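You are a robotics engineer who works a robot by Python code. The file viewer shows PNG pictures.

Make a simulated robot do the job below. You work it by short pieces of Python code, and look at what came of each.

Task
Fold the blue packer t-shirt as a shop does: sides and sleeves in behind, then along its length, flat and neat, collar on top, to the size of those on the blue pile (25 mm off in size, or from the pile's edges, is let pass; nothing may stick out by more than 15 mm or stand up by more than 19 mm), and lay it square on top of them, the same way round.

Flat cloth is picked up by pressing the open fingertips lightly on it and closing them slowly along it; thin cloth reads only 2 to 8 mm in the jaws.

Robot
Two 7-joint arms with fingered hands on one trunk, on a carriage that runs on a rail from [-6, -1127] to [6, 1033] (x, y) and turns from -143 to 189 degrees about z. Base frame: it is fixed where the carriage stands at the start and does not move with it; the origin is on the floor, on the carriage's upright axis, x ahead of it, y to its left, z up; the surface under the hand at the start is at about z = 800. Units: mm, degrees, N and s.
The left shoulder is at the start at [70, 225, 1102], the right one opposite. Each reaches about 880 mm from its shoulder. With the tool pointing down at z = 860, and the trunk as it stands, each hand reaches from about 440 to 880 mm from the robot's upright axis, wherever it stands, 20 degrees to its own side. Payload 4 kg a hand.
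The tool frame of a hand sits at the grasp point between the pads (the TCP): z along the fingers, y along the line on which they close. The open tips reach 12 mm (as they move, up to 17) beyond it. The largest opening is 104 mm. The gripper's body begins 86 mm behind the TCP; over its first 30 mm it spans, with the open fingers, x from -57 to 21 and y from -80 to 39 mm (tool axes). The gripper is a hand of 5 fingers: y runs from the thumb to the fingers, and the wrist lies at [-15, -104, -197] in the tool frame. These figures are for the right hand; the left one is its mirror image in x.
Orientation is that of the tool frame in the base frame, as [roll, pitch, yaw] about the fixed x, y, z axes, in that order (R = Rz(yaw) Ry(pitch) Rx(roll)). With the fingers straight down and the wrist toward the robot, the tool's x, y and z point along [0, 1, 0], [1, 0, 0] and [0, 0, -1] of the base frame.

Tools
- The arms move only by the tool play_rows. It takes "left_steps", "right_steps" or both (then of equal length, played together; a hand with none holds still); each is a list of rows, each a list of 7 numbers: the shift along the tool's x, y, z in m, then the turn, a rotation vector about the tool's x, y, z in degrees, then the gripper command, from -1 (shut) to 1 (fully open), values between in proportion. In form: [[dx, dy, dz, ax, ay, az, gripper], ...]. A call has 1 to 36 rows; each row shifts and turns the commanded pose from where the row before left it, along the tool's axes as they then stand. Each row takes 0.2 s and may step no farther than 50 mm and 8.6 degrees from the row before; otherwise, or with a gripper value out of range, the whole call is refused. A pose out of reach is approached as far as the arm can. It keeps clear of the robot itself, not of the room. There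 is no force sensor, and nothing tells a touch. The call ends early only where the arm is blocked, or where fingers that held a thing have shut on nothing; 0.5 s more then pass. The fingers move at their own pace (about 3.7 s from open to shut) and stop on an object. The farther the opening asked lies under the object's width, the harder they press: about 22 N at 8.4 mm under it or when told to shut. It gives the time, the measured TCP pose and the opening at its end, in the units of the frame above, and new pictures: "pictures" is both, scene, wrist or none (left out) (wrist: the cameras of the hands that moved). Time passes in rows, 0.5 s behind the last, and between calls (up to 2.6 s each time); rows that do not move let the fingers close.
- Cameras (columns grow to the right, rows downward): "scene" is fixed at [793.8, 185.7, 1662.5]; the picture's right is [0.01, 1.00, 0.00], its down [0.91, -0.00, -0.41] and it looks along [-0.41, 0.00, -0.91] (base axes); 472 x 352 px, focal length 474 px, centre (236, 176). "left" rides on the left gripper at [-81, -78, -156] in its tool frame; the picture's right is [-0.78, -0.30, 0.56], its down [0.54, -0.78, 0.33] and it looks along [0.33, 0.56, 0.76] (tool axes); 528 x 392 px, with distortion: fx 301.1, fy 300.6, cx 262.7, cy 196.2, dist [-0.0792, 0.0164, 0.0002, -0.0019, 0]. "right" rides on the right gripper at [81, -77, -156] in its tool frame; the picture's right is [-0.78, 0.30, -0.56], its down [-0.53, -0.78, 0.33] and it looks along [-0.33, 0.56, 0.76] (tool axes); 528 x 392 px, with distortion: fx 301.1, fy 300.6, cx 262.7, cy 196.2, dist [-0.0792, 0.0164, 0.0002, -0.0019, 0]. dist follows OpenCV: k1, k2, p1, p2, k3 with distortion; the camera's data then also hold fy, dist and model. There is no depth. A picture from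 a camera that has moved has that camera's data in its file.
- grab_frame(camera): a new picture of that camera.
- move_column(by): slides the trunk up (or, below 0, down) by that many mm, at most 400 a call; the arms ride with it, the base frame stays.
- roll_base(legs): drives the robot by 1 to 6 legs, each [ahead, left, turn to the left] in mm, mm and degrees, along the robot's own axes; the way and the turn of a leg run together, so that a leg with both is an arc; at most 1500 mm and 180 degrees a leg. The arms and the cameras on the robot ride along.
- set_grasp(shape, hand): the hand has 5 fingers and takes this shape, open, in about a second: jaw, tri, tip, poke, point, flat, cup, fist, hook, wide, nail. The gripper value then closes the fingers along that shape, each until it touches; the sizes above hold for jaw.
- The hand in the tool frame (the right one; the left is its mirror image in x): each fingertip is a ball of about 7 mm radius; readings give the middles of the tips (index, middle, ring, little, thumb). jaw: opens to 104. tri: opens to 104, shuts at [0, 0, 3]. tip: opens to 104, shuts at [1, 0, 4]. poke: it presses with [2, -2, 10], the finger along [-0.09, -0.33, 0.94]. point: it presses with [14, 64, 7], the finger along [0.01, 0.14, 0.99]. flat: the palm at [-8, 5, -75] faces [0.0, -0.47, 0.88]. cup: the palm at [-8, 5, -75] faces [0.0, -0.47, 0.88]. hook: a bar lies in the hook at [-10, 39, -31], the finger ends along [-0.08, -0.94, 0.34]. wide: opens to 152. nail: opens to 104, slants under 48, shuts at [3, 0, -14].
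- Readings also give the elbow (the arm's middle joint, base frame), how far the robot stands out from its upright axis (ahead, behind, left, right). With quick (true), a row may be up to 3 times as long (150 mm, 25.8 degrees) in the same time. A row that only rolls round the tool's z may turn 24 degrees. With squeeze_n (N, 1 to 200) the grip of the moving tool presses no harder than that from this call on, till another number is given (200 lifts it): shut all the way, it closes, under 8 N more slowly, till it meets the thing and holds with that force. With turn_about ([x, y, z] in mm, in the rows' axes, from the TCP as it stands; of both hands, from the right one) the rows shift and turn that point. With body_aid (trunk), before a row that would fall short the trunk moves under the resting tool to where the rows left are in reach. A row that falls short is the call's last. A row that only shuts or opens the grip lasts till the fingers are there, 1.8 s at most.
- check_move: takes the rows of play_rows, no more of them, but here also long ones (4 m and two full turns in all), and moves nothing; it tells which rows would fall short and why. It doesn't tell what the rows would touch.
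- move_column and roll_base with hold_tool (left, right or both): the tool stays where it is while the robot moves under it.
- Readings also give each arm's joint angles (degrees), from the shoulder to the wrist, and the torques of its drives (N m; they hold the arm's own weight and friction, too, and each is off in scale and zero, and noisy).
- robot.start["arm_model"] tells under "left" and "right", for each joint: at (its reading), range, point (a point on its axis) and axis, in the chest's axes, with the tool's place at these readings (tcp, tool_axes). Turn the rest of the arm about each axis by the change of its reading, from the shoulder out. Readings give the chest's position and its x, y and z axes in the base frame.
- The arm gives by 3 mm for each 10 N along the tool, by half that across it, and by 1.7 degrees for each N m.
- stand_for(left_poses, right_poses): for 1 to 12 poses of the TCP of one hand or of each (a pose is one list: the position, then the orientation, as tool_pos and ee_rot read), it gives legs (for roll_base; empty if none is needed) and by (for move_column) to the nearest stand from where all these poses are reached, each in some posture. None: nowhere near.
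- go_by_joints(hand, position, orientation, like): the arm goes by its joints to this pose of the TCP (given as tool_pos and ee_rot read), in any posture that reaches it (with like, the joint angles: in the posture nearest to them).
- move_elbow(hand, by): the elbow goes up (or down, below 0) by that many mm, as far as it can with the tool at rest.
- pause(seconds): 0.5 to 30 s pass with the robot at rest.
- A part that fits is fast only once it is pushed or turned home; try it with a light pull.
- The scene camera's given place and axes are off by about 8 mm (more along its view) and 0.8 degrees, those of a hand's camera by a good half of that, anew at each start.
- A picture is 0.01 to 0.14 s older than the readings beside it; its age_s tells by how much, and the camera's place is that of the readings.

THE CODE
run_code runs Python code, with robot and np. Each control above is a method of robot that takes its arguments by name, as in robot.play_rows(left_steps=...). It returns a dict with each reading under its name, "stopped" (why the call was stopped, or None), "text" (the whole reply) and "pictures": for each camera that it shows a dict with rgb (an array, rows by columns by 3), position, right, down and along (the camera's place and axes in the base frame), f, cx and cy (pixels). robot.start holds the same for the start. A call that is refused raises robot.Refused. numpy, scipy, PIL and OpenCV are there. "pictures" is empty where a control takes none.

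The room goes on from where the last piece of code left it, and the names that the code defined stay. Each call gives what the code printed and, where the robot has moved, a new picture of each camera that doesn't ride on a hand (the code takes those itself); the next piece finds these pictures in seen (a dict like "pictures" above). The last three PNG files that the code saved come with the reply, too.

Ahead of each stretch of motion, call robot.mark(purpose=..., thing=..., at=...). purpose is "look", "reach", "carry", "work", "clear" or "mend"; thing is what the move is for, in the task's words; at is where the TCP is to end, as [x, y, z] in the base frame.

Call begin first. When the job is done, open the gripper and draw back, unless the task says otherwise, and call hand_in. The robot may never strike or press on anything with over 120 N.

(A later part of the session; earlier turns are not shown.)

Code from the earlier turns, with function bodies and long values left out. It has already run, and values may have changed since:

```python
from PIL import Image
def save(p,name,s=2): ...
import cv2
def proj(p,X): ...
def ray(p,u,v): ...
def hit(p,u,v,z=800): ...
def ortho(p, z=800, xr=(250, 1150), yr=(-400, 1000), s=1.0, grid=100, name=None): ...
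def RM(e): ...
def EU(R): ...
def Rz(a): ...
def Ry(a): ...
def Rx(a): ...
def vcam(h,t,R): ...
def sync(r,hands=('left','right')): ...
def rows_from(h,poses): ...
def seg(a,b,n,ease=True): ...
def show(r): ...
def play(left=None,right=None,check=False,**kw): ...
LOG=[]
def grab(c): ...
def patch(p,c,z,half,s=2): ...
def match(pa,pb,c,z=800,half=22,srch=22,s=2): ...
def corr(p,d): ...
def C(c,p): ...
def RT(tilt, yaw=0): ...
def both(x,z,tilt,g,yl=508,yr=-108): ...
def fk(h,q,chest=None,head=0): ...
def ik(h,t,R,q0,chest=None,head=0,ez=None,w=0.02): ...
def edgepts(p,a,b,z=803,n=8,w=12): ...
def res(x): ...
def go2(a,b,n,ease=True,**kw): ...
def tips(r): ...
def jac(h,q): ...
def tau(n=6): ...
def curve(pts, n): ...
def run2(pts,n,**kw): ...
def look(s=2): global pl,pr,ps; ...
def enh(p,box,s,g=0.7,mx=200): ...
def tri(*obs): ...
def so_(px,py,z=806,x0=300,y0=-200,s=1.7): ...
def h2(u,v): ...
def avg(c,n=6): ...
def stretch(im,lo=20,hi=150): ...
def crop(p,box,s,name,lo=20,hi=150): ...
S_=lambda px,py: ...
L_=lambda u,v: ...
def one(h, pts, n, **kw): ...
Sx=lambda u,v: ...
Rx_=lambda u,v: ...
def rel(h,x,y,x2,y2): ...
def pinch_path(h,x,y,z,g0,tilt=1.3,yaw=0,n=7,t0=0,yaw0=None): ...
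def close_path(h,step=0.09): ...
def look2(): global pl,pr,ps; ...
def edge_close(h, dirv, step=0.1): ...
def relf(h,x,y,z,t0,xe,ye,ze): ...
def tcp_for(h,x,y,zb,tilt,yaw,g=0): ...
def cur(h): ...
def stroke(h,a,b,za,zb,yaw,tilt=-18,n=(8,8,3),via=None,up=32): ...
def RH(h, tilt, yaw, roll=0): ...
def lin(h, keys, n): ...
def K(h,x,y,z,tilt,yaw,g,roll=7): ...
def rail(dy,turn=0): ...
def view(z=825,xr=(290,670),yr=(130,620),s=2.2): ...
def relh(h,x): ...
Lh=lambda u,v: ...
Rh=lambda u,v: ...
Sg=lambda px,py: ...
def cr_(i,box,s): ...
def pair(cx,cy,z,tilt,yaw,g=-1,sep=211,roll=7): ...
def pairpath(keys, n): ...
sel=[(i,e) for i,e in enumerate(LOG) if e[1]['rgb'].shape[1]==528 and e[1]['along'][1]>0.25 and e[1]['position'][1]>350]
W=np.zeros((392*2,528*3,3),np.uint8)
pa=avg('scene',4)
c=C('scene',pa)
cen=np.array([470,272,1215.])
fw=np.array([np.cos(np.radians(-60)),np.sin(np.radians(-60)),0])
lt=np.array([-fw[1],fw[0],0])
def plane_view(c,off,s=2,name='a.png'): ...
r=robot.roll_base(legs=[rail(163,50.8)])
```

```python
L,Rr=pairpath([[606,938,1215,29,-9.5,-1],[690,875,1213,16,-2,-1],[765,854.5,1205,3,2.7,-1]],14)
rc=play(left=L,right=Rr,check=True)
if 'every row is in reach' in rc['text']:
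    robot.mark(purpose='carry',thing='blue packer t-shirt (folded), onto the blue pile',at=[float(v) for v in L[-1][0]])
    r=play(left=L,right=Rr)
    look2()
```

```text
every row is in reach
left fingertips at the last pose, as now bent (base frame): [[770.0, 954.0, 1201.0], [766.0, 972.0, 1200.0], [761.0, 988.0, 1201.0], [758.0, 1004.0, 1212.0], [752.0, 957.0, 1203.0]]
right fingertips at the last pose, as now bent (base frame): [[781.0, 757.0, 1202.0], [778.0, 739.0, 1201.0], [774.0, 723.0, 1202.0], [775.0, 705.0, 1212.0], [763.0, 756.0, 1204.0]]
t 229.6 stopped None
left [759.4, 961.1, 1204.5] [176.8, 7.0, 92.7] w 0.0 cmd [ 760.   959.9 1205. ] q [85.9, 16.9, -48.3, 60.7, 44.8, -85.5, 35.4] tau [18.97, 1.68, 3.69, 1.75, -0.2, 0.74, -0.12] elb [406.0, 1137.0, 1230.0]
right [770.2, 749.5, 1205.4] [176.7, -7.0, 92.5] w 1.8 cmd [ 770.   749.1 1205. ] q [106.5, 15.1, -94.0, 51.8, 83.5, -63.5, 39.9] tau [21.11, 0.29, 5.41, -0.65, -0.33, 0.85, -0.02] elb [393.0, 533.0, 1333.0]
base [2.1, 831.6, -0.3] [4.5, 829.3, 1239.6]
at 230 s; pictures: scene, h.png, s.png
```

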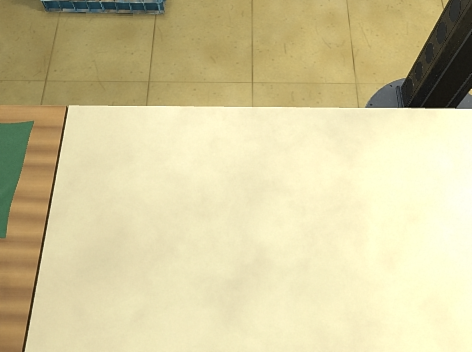

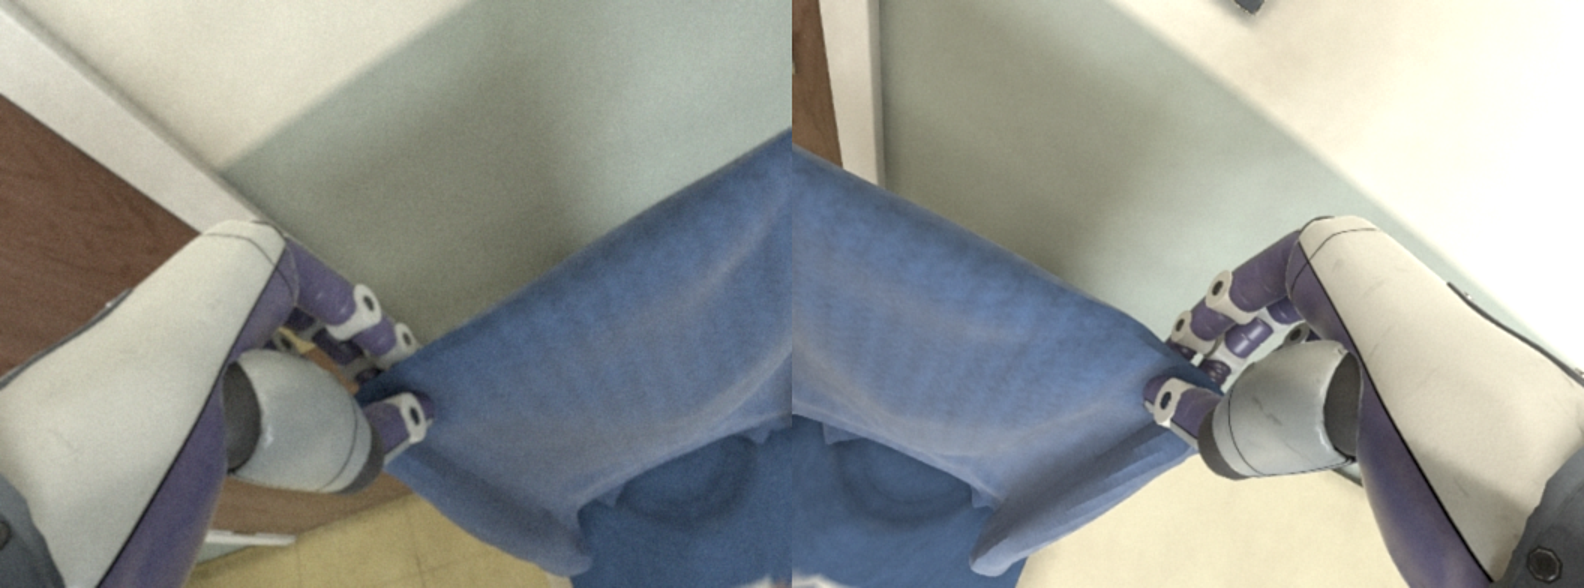

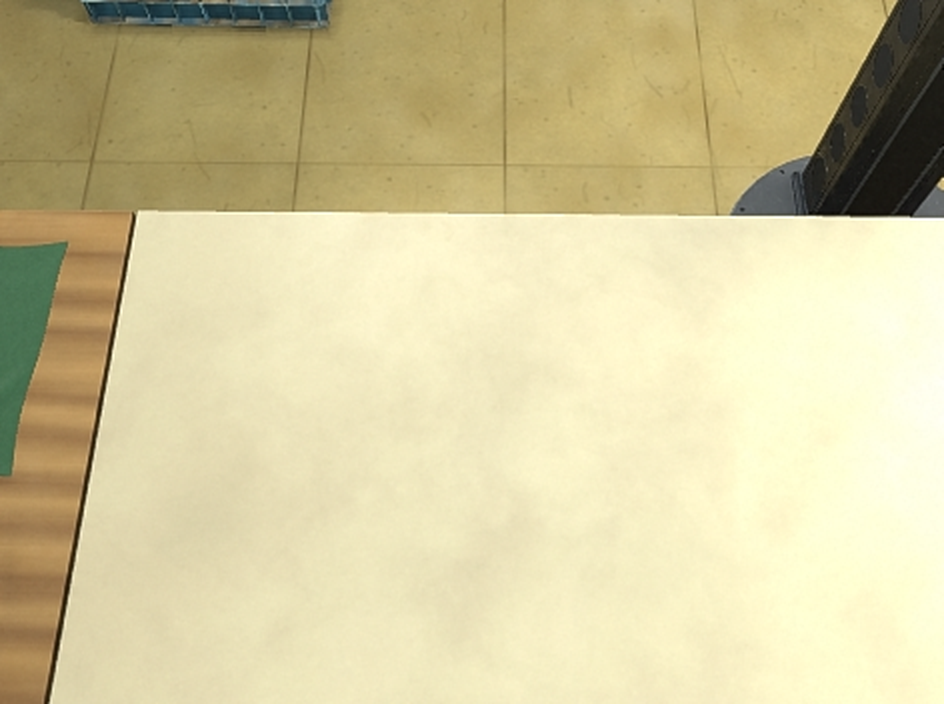

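```python
a_l=avg('left',4); a_r=avg('right',4); cl=C('left',a_l); cr=C('right',a_r)
def st(im,lo=20,hi=170): return np.clip((im.astype(float)-lo)/(hi-lo)*255,0,255).astype(np.uint8)
rows=[]
for z in (858,930):
    rows.append(np.hstack([st(ortho(c,z,(620,860),(660,1060),2,50)) for c in (cl,cr)]))
Image.fromarray(np.vstack(rows)).save('a.png')
Image.fromarray(np.hstack([st(a_l['rgb'][220:392,260:528]),st(a_r['rgb'][220:392,0:268])])).resize((536*3,172*3),Image.BICUBIC).save('b.png')
```

```text
at 230 s; pictures: a.png, b.png
```

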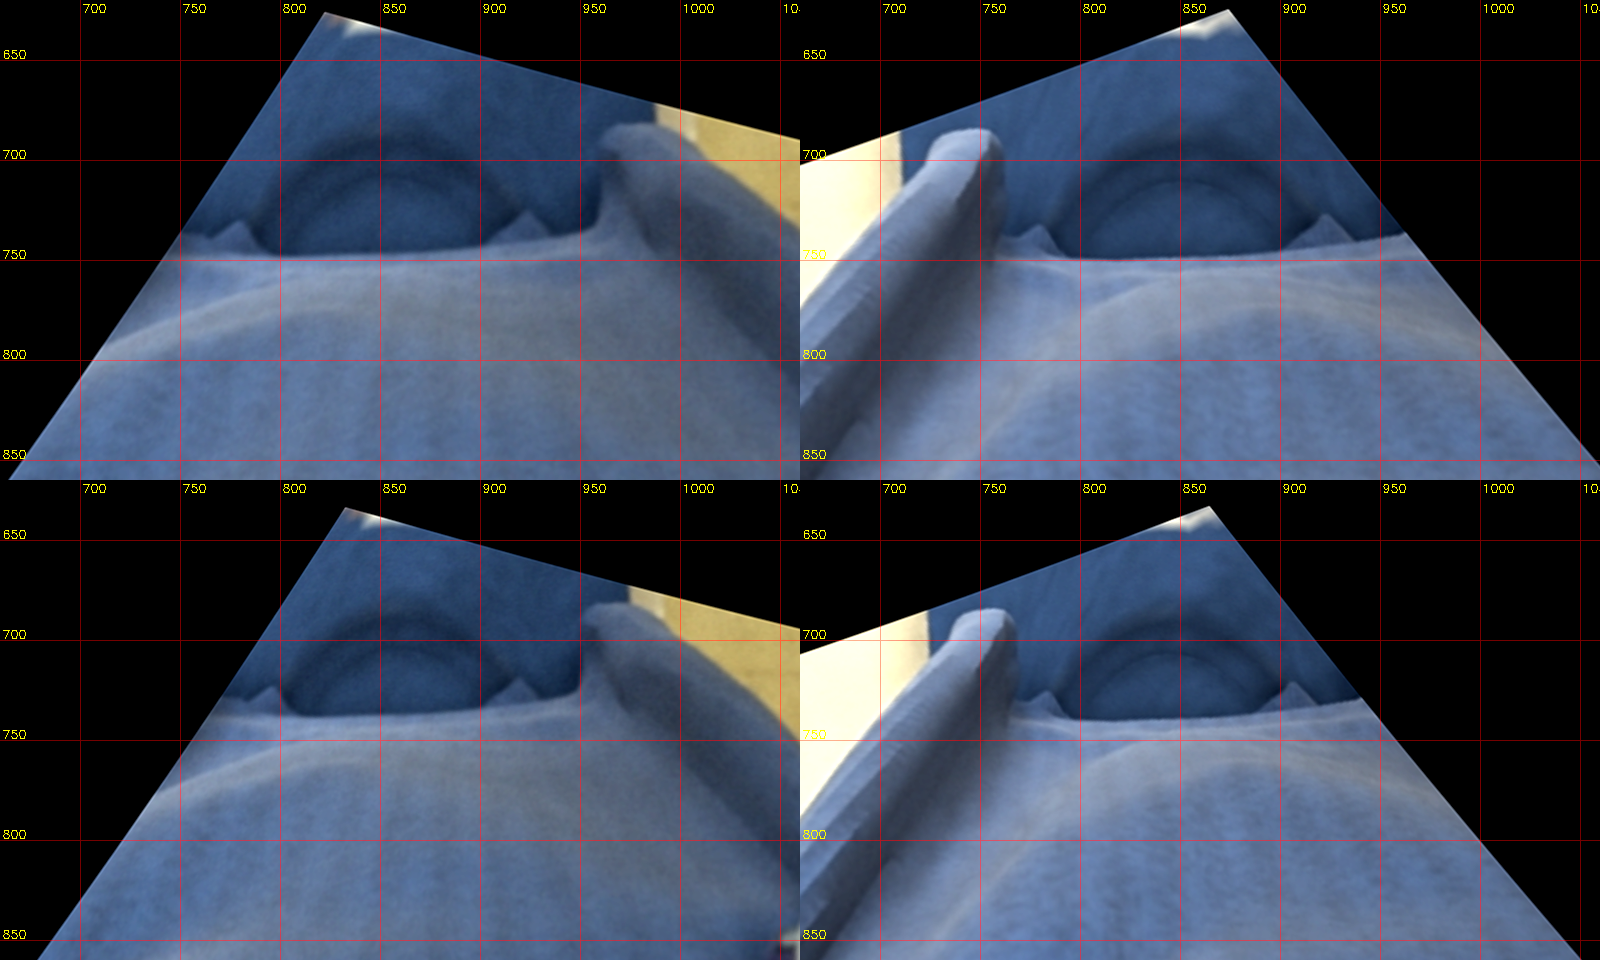

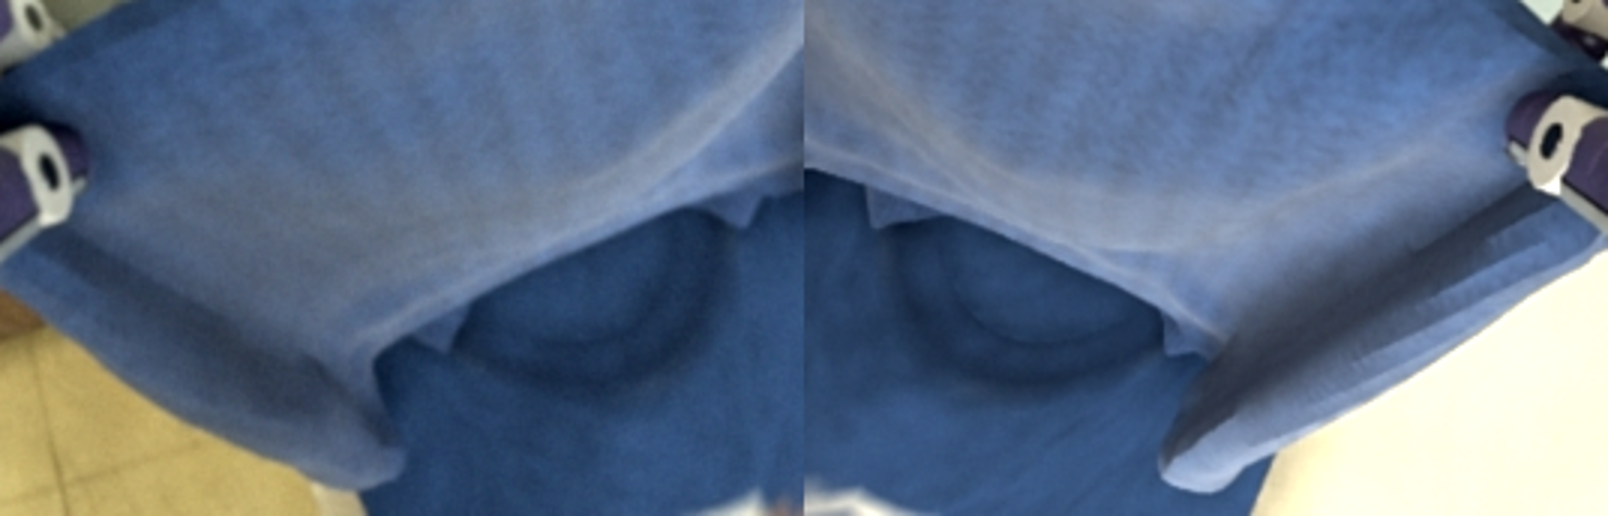

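```python
def pair2(cx,cy,z,tilt,yaw,g,sep,toe,roll):
    lat=np.array([-np.sin(np.radians(yaw)),np.cos(np.radians(yaw))])
    # toe: turn of each hand about its own tool z (left to the right, right to the left)
    a=K('left',cx+lat[0]*sep/2,cy+lat[1]*sep/2,z,tilt,yaw,g,roll); b=K('right',cx-lat[0]*sep/2,cy-lat[1]*sep/2,z,tilt,yaw,g,roll)
    return (a[0],a[1]@Rz(toe),g),(b[0],b[1]@Rz(-toe),g)
def pairpath2(keys,n,ease=0.5):
    from scipy.interpolate import PchipInterpolator
    pts=np.array(keys,float); d=np.r_[0,np.cumsum(np.linalg.norm(np.diff(pts[:,:3],axis=0),axis=1)+np.abs(np.diff(pts[:,4]))*2+np.abs(np.diff(pts[:,3]))*1+np.abs(np.diff(pts[:,7]))*1+1e-3)]
    s=np.arange(1,n+1)/n; s=(1-ease)*s+ease*(3*s*s-2*s**3); c=PchipInterpolator(d/d[-1],pts)(s)
    P=[pair2(*q[:5],float(np.clip(q[5],-1,1)),*q[6:]) for q in c]
    return [p[0] for p in P],[p[1] for p in P]
def cam_at(h,pose):
    p=a_l if h=='left' else a_r; c=C(h,p); t0,R0_=np.array(r[h+'_tool_pos']),RM(r[h+'_ee_rot']); M=pose[1]@R0_.T
    q=dict(c); q['position']=pose[0]+M@(c['position']-t0)
    for k in ('right','down','along'): q[k]=M@c[k]
    return q
cyl=lambda x:847+(x-605)*0.047
for (x,z,t,toe,roll) in [(765,1205,3,0,7),(800,1220,5,18,2),(815,1215,8,18,2),(830,1140,10,18,2)]:
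    a,b=pair2(x,cyl(x),z,t,2.7,-1,205,toe,roll)
    ca,cb=cam_at('left',a),cam_at('right',b)
    print((x,z,t,toe,roll),'cams',np.round(ca['position']),np.round(cb['position']),'ly',np.round(a[1][:,1],2))
    for d in (-80,-40,0): print('  ',d,np.round(proj(ca,[x+d,cyl(x)+120,z-290])),np.round(proj(cb,[x+d,cyl(x)-110,z-290])))
L,Rr=pairpath2([[765,854.5,1205,3,2.7,-1,211,0,7],[805,cyl(805),1218,6,2.7,-1,205,18,2]],8)
rc=play(left=L,right=Rr,check=True)
```

```text
(765, 1205, 3, 0, 7) cams [ 681.  890. 1365.] [ 684.  809. 1367.] ly [1.   0.05 0.05]
   -80 [376. 380.] [133. 383.]
   -40 [364. 348.] [149. 351.]
   0 [353. 319.] [164. 322.]
(800, 1220, 5, 18, 2) cams [ 688.  904. 1368.] [ 693.  796. 1370.] ly [ 0.96 -0.26  0.09]
   -80 [425. 377.] [ 83. 374.]
   -40 [401. 348.] [111. 346.]
   0 [380. 322.] [135. 321.]
(815, 1215, 8, 18, 2) cams [ 696.  904. 1357.] [ 701.  797. 1359.] ly [ 0.96 -0.26  0.14]
   -80 [435. 389.] [ 72. 386.]
   -40 [410. 358.] [101. 356.]
   0 [388. 331.] [127. 331.]
(830, 1140, 10, 18, 2) cams [ 706.  904. 1278.] [ 711.  797. 1280.] ly [ 0.95 -0.26  0.18]
   -80 [441. 397.] [ 65. 394.]
   -40 [416. 365.] [ 95. 364.]
   0 [394. 337.] [121. 337.]
every row is in reach
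left fingertips at the last pose, as now bent (base frame): [[807.0, 950.0, 1213.0], [810.0, 968.0, 1215.0], [809.0, 986.0, 1217.0], [810.0, 1000.0, 1230.0], [792.0, 959.0, 1215.0]]
right fingertips at the last pose, as now bent (base frame): [[818.0, 765.0, 1215.0], [820.0, 746.0, 1216.0], [821.0, 730.0, 1219.0], [827.0, 715.0, 1231.0], [800.0, 758.0, 1216.0]]
at 230 s; pictures: scene
```

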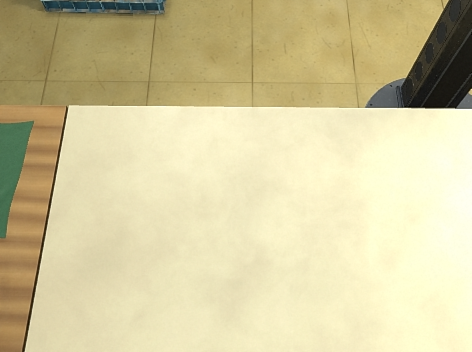

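```python
robot.mark(purpose='carry',thing='blue packer t-shirt (folded), onto the blue pile',at=[float(v) for v in L[-1][0]])
r=play(left=L,right=Rr)
def hang_views(xr=(660,900),zs=(870,930)):
    global a_l,a_r,cl,cr
    a_l=avg('left',3); a_r=avg('right',3); cl=C('left',a_l); cr=C('right',a_r)
    Image.fromarray(np.vstack([np.hstack([st(ortho(c,z,xr,(660,1060),2,50)) for c in (cl,cr)]) for z in zs])).save('a.png')
    Image.fromarray(np.hstack([st(a_l['rgb'],10,200),st(a_r['rgb'],10,200)])).resize((1584,588),Image.BICUBIC).save('h.png')
hang_views()
```

```text
t 232.4 stopped None
left [799.7, 960.2, 1217.8] [173.5, 0.0, 74.9] w 0.0 cmd [ 800.2  958.8 1218. ] q [91.2, 11.5, -47.5, 42.7, 50.7, -75.2, 7.5] tau [19.71, 1.45, 2.75, 2.42, -0.05, 0.89, -0.08] elb [411.0, 1106.0, 1260.1]
right [809.2, 754.3, 1217.7] [173.7, -0.3, 110.4] w 1.8 cmd [ 809.8  754.  1218. ] q [103.8, 4.7, -86.3, 27.1, 90.4, -61.2, 2.7] tau [23.48, 1.37, 2.68, 1.02, -0.14, 1.02, 0.04] elb [404.0, 594.0, 1322.0]
base [2.1, 831.6, -0.3] [4.6, 829.3, 1239.6]
at 234 s; pictures: scene, a.png, h.png
```

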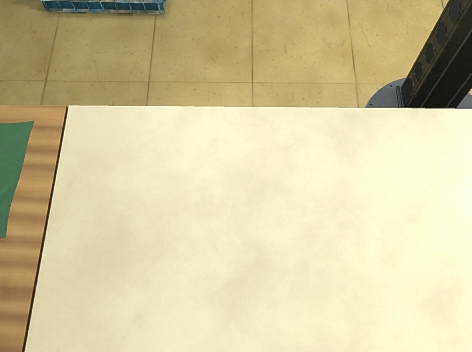

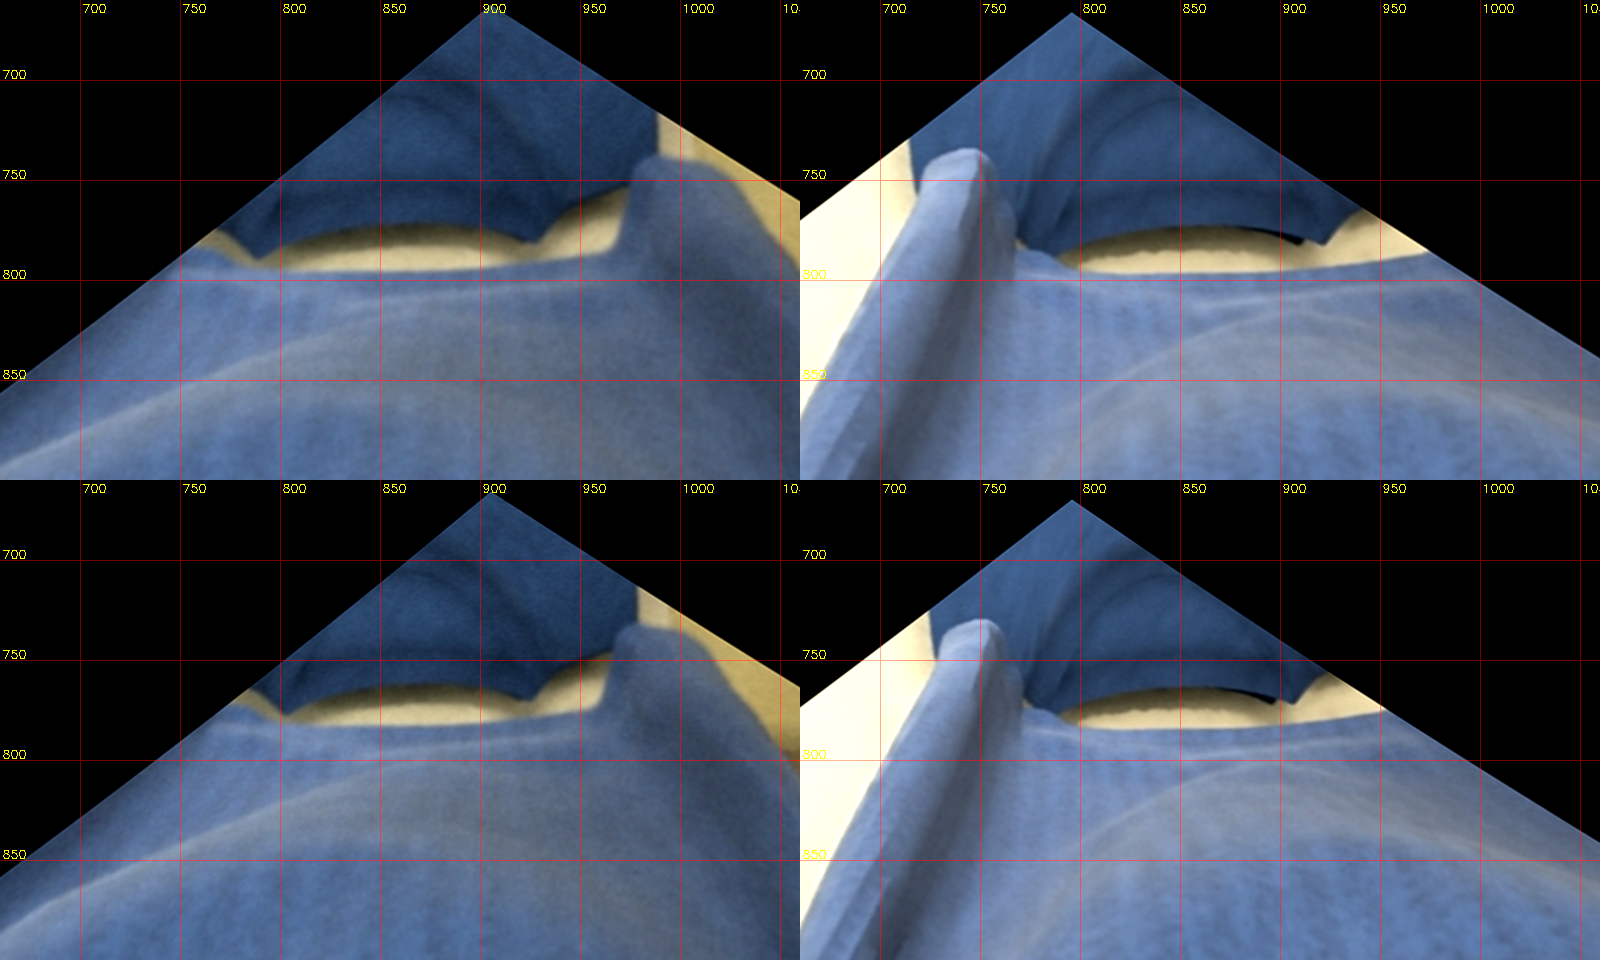

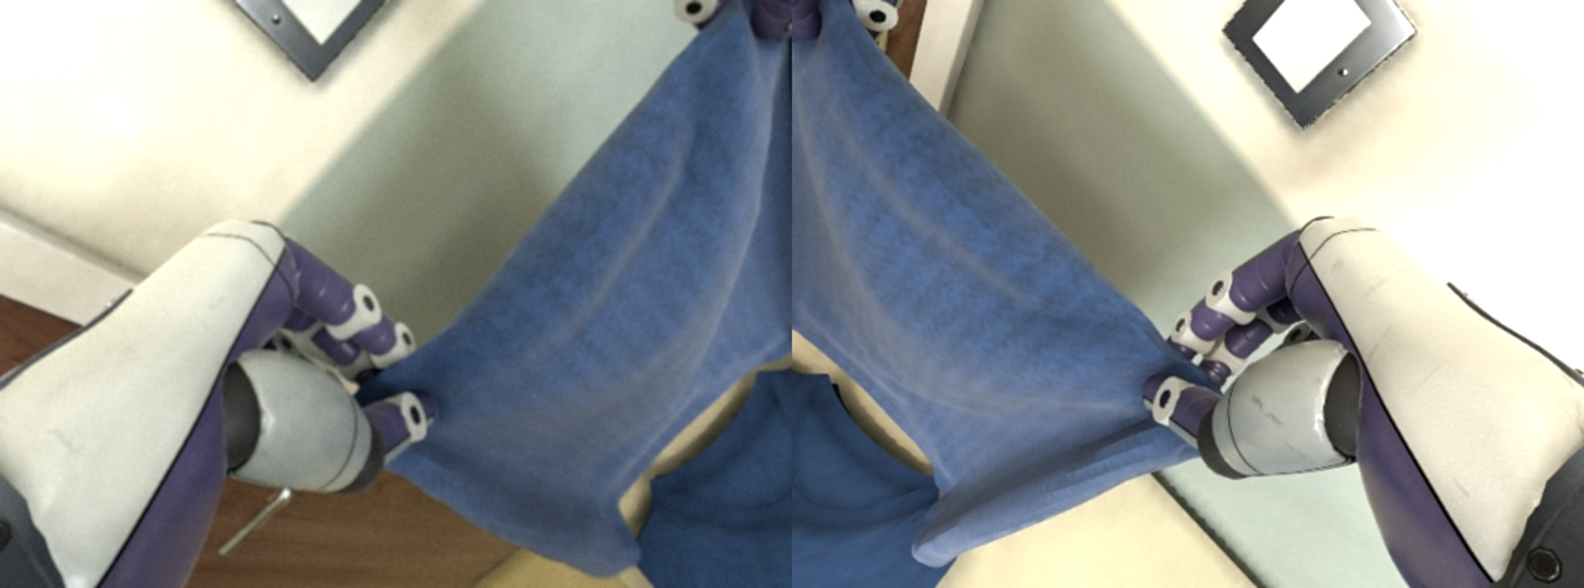

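```python
def kk(x,z,t,toe=18,roll=2,sep=205,g=-1,dy=0): return [x,cyl(x)+dy,z,t,2.7,g,sep,toe,roll]
keys=[kk(805,1218,6),kk(848,1195,19,20),kk(855,1150,19,20),kk(825,1126,14,20),kk(770,1116,7,20),kk(725,1110,3,20)]
L,Rr=pairpath2(keys,22)
rc=play(left=L,right=Rr,check=True)
if 'every row is in reach' in rc['text']:
    robot.mark(purpose='carry',thing='blue packer t-shirt (folded), onto the blue pile',at=[float(v) for v in L[-1][0]])
    r=play(left=L,right=Rr); hang_views((600,840),(858,900))
```

```text
every row is in reach
left fingertips at the last pose, as now bent (base frame): [[728.0, 946.0, 1105.0], [730.0, 964.0, 1106.0], [730.0, 982.0, 1109.0], [733.0, 996.0, 1121.0], [711.0, 955.0, 1108.0]]
right fingertips at the last pose, as now bent (base frame): [[737.0, 761.0, 1106.0], [739.0, 742.0, 1108.0], [742.0, 726.0, 1110.0], [749.0, 712.0, 1122.0], [721.0, 755.0, 1108.0]]
t 239.0 stopped None
left [719.7, 956.0, 1110.3] [176.5, 1.0, 72.8] w 0.0 cmd [ 720.2  955.  1110. ] q [73.2, 24.5, -49.1, 76.4, 50.3, -79.3, 21.2] tau [18.49, 1.22, 4.3, 1.6, -0.15, 0.69, -0.07] elb [382.0, 1180.0, 1161.0]
right [730.0, 749.9, 1110.0] [176.3, -0.8, 112.8] w 0.0 cmd [ 729.8  750.3 1110. ] q [99.1, 24.7, -95.2, 69.5, 81.7, -53.9, 27.0] tau [20.12, -0.24, 6.19, -0.07, -0.26, 0.74, -0.02] elb [386.0, 479.0, 1288.0]
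base [2.1, 831.6, -0.3] [4.6, 829.3, 1239.5]
at 239 s; pictures: scene, a.png, h.png
```

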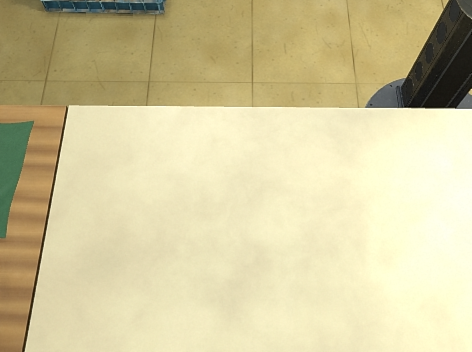

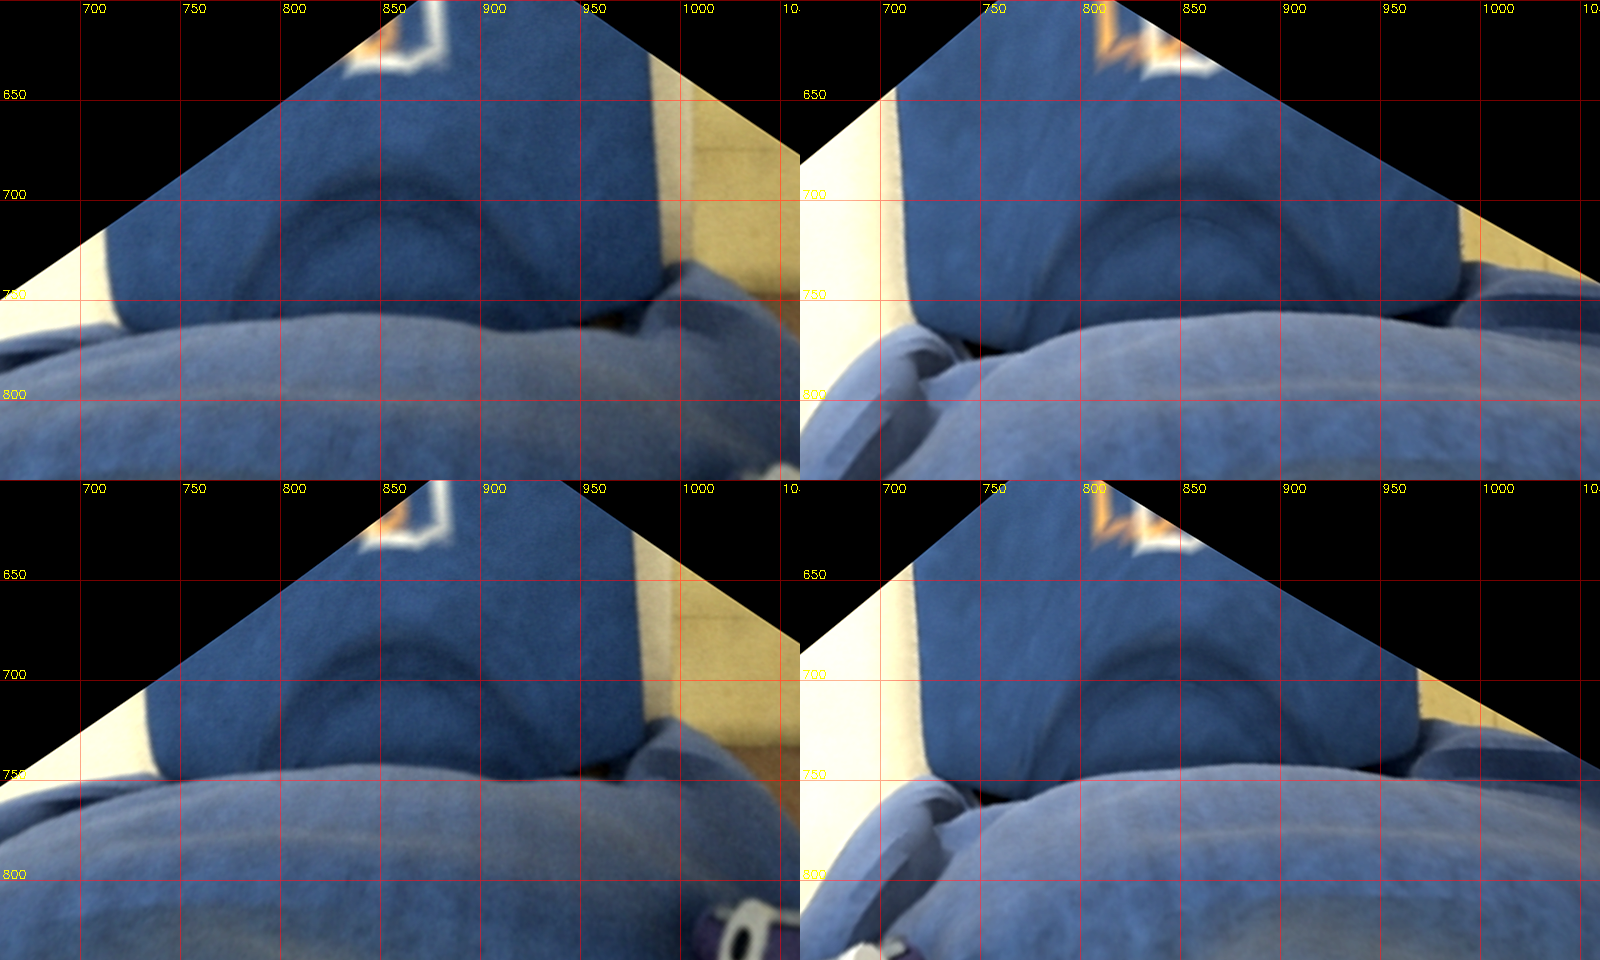

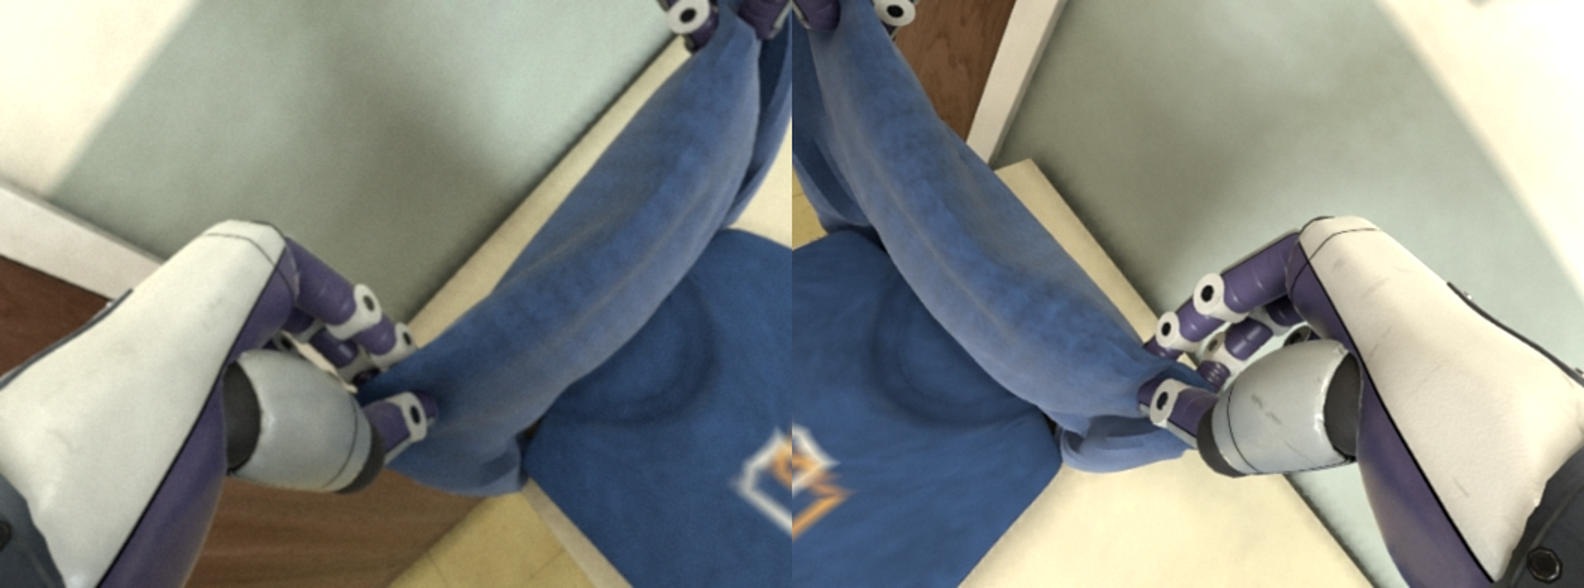

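```python
def zoom(p,u0,v0,u1,v1,k,lo=10,hi=190): return np.array(Image.fromarray(st(p['rgb'][v0:v1,u0:u1],lo,hi)).resize(((u1-u0)*k,(v1-v0)*k),Image.BICUBIC))
top=np.hstack([zoom(a_l,250,240,400,350,5),zoom(a_r,140,240,290,350,5)])
bot=np.hstack([zoom(a_r,0,80,150,190,5,5,140),zoom(a_l,378,70,528,180,5,5,140)])
Image.fromarray(np.vstack([top,bot])).save('b.png')
```

```text
at 239 s; pictures: b.png
```

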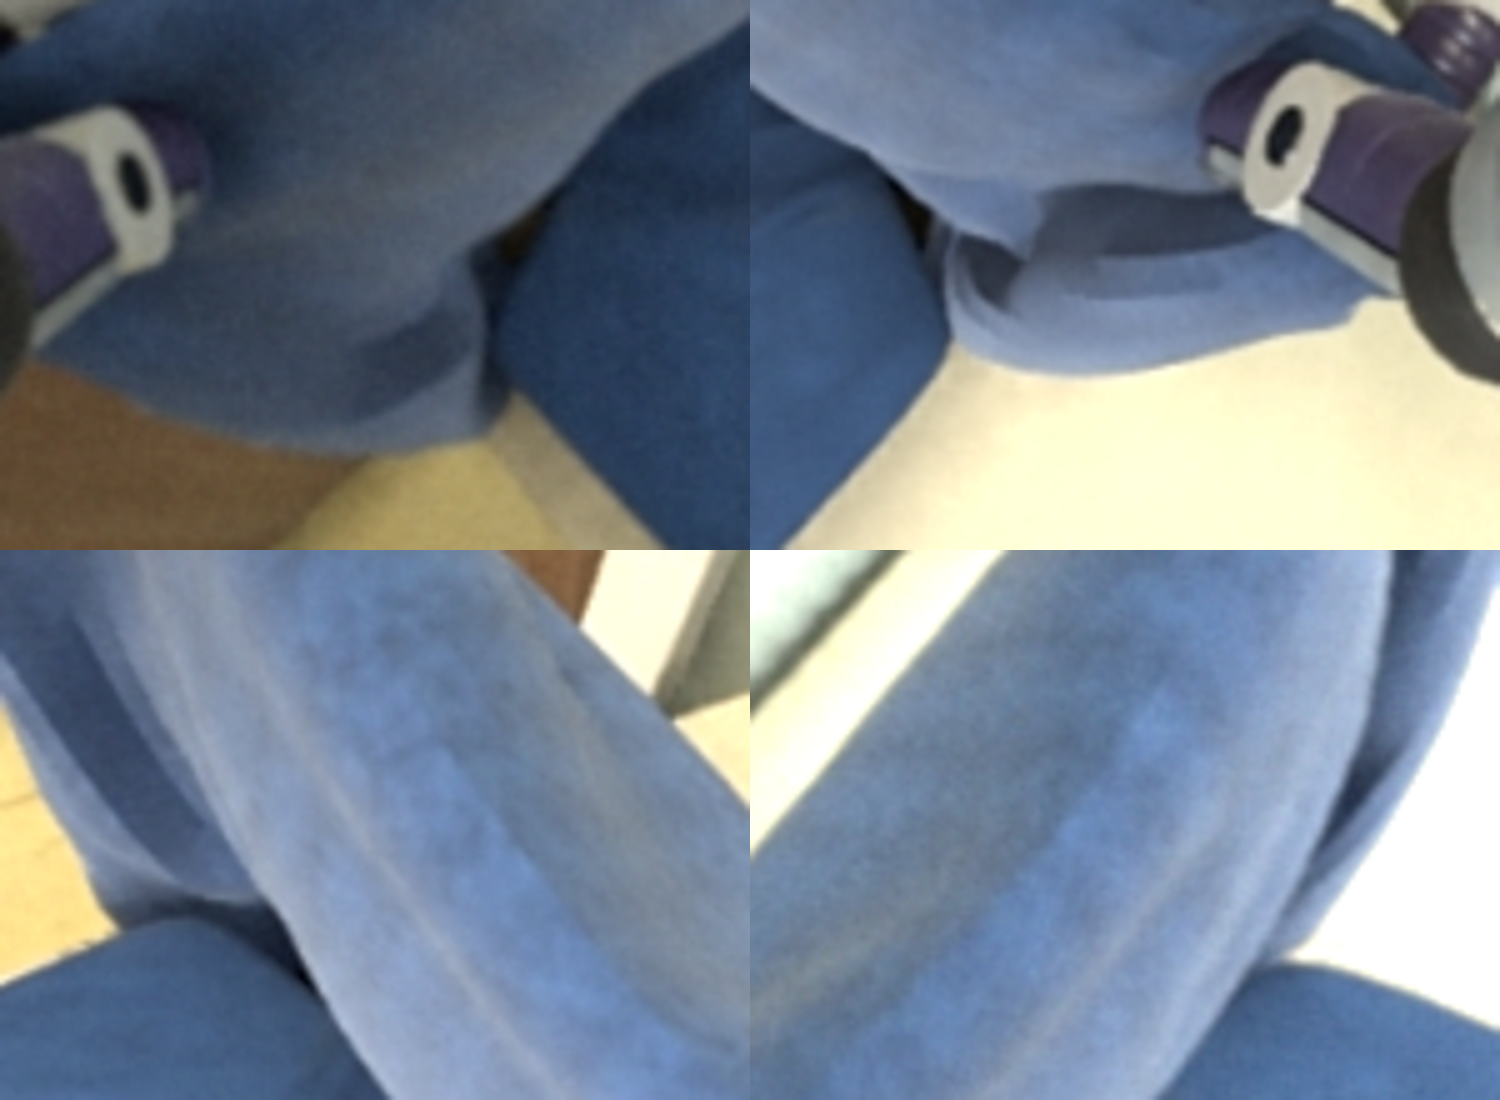

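```python
keys=[kk(725,1110,3,20),kk(662,1098,12,20,dy=-9),kk(617,1060,19,20,dy=-11),kk(565,1010,24,18,dy=-6),kk(520,960,27,16,3,206,dy=-2)]
L,Rr=pairpath2(keys,20)
rc=play(left=L,right=Rr,check=True)
if 'every row is in reach' in rc['text']:
    robot.mark(purpose='carry',thing='blue packer t-shirt (folded), onto the blue pile',at=[float(v) for v in L[-1][0]])
    r=play(left=L,right=Rr); hang_views((600,840),(858,880))
```

```text
every row is in reach
left fingertips at the last pose, as now bent (base frame): [[525.0, 935.0, 959.0], [524.0, 955.0, 960.0], [522.0, 972.0, 962.0], [519.0, 986.0, 974.0], [508.0, 943.0, 954.0]]
right fingertips at the last pose, as now bent (base frame): [[529.0, 754.0, 958.0], [535.0, 730.0, 960.0], [533.0, 712.0, 961.0], [534.0, 697.0, 975.0], [516.0, 743.0, 953.0]]
t 243.8 stopped None
left [514.8, 944.2, 959.9] [152.9, -4.3, 78.7] w 0.0 cmd [515.1 943.9 960. ] q [32.7, 44.5, -59.5, 131.3, -5.4, -71.8, 60.6] tau [9.73, 5.14, 3.86, 2.52, -0.53, 0.46, -0.13] elb [222.0, 1279.0, 1030.0]
right [524.4, 737.9, 960.2] [153.3, 4.3, 106.8] w 0.0 cmd [524.9 738.1 960. ] q [75.8, 45.8, -105.6, 128.2, -1.2, -67.8, 89.8] tau [13.47, 0.75, 5.76, 3.3, -0.88, -0.1, -0.06] elb [314.0, 372.0, 1173.0]
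base [2.1, 831.6, -0.3] [4.5, 829.4, 1239.3]
at 245 s; pictures: scene, a.png, h.png
```

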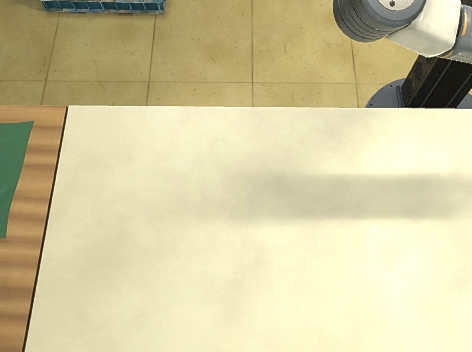

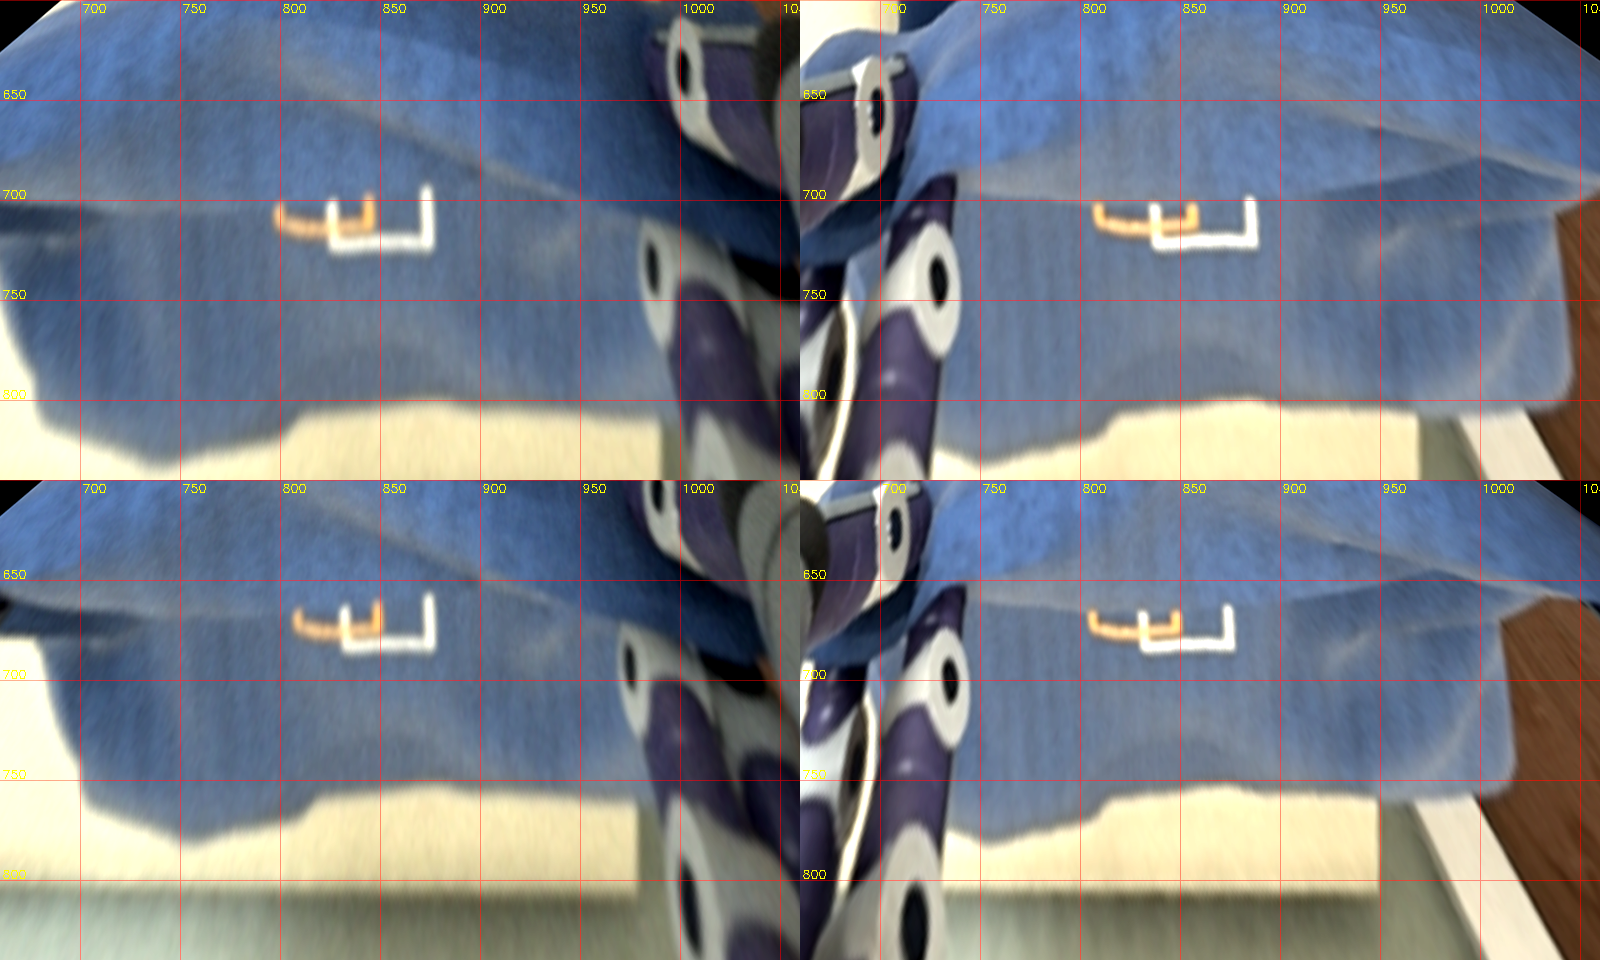

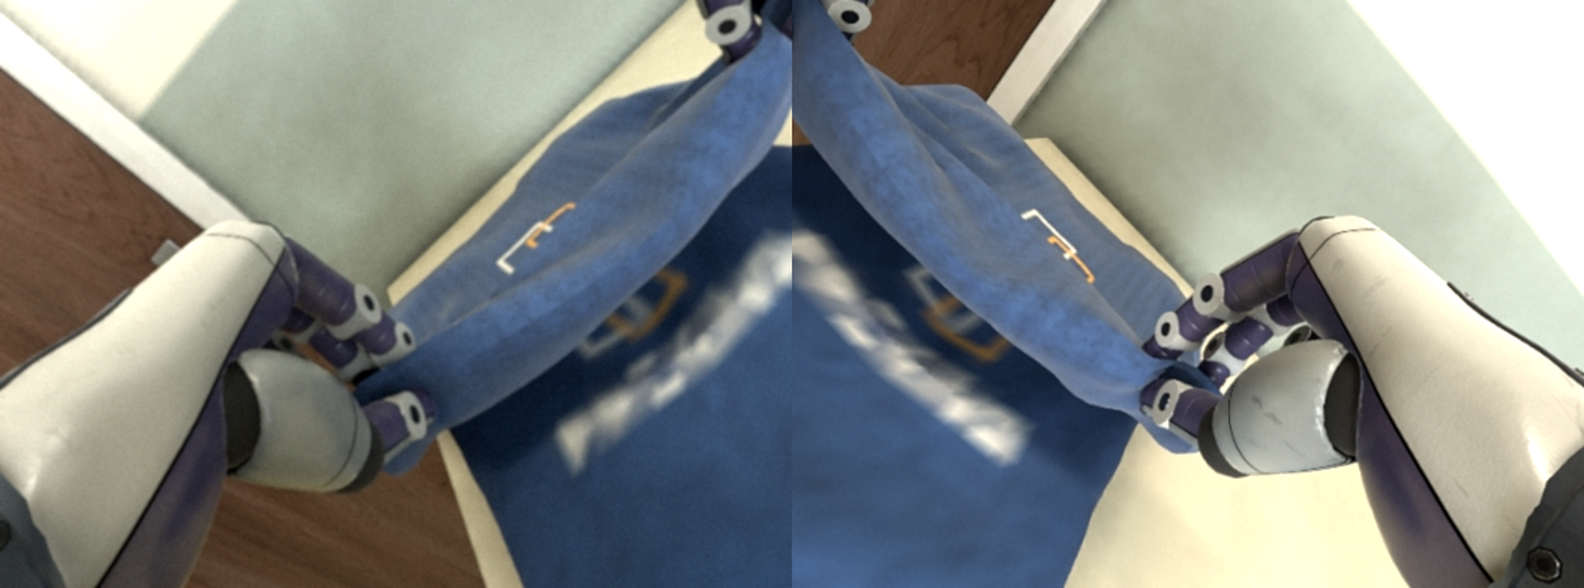

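```python
keys=[kk(520,960,27,16,3,206,dy=-2),kk(482,922,33,11,5,208,dy=0),kk(450,891,38,5,6,211,dy=0)]
L,Rr=pairpath2(keys,12)
rc=play(left=L,right=Rr,check=True)
if 'every row is in reach' in rc['text']:
    robot.mark(purpose='carry',thing='blue packer t-shirt (folded), onto the blue pile',at=[float(v) for v in L[-1][0]])
    r=play(left=L,right=Rr); hang_views((520,760),(877,890))
```

```text
every row is in reach
left fingertips at the last pose, as now bent (base frame): [[456.0, 939.0, 893.0], [452.0, 958.0, 891.0], [447.0, 974.0, 889.0], [439.0, 988.0, 899.0], [440.0, 942.0, 885.0]]
right fingertips at the last pose, as now bent (base frame): [[462.0, 749.0, 893.0], [464.0, 724.0, 892.0], [458.0, 708.0, 889.0], [454.0, 690.0, 899.0], [450.0, 741.0, 884.0]]
t 248.1 stopped None
left [444.5, 945.5, 891.3] [141.7, 2.8, 88.8] w 0.0 cmd [445.  945.1 891. ] q [10.1, 42.6, -65.1, 129.5, -47.2, -71.1, 84.5] tau [5.23, 5.97, 2.38, 3.66, -0.6, 0.07, -0.14] elb [131.0, 1270.0, 982.0]
right [454.7, 734.0, 891.1] [141.7, -2.9, 96.5] w 0.0 cmd [455.  734.3 891. ] q [53.6, 42.6, -110.8, 127.6, -36.7, -86.2, 107.4] tau [9.8, 3.2, 3.39, 5.22, -1.05, -0.29, 0.02] elb [280.0, 387.0, 1078.0]
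base [2.1, 831.6, -0.3] [4.6, 829.4, 1239.4]
at 249 s; pictures: scene, a.png, h.png
```

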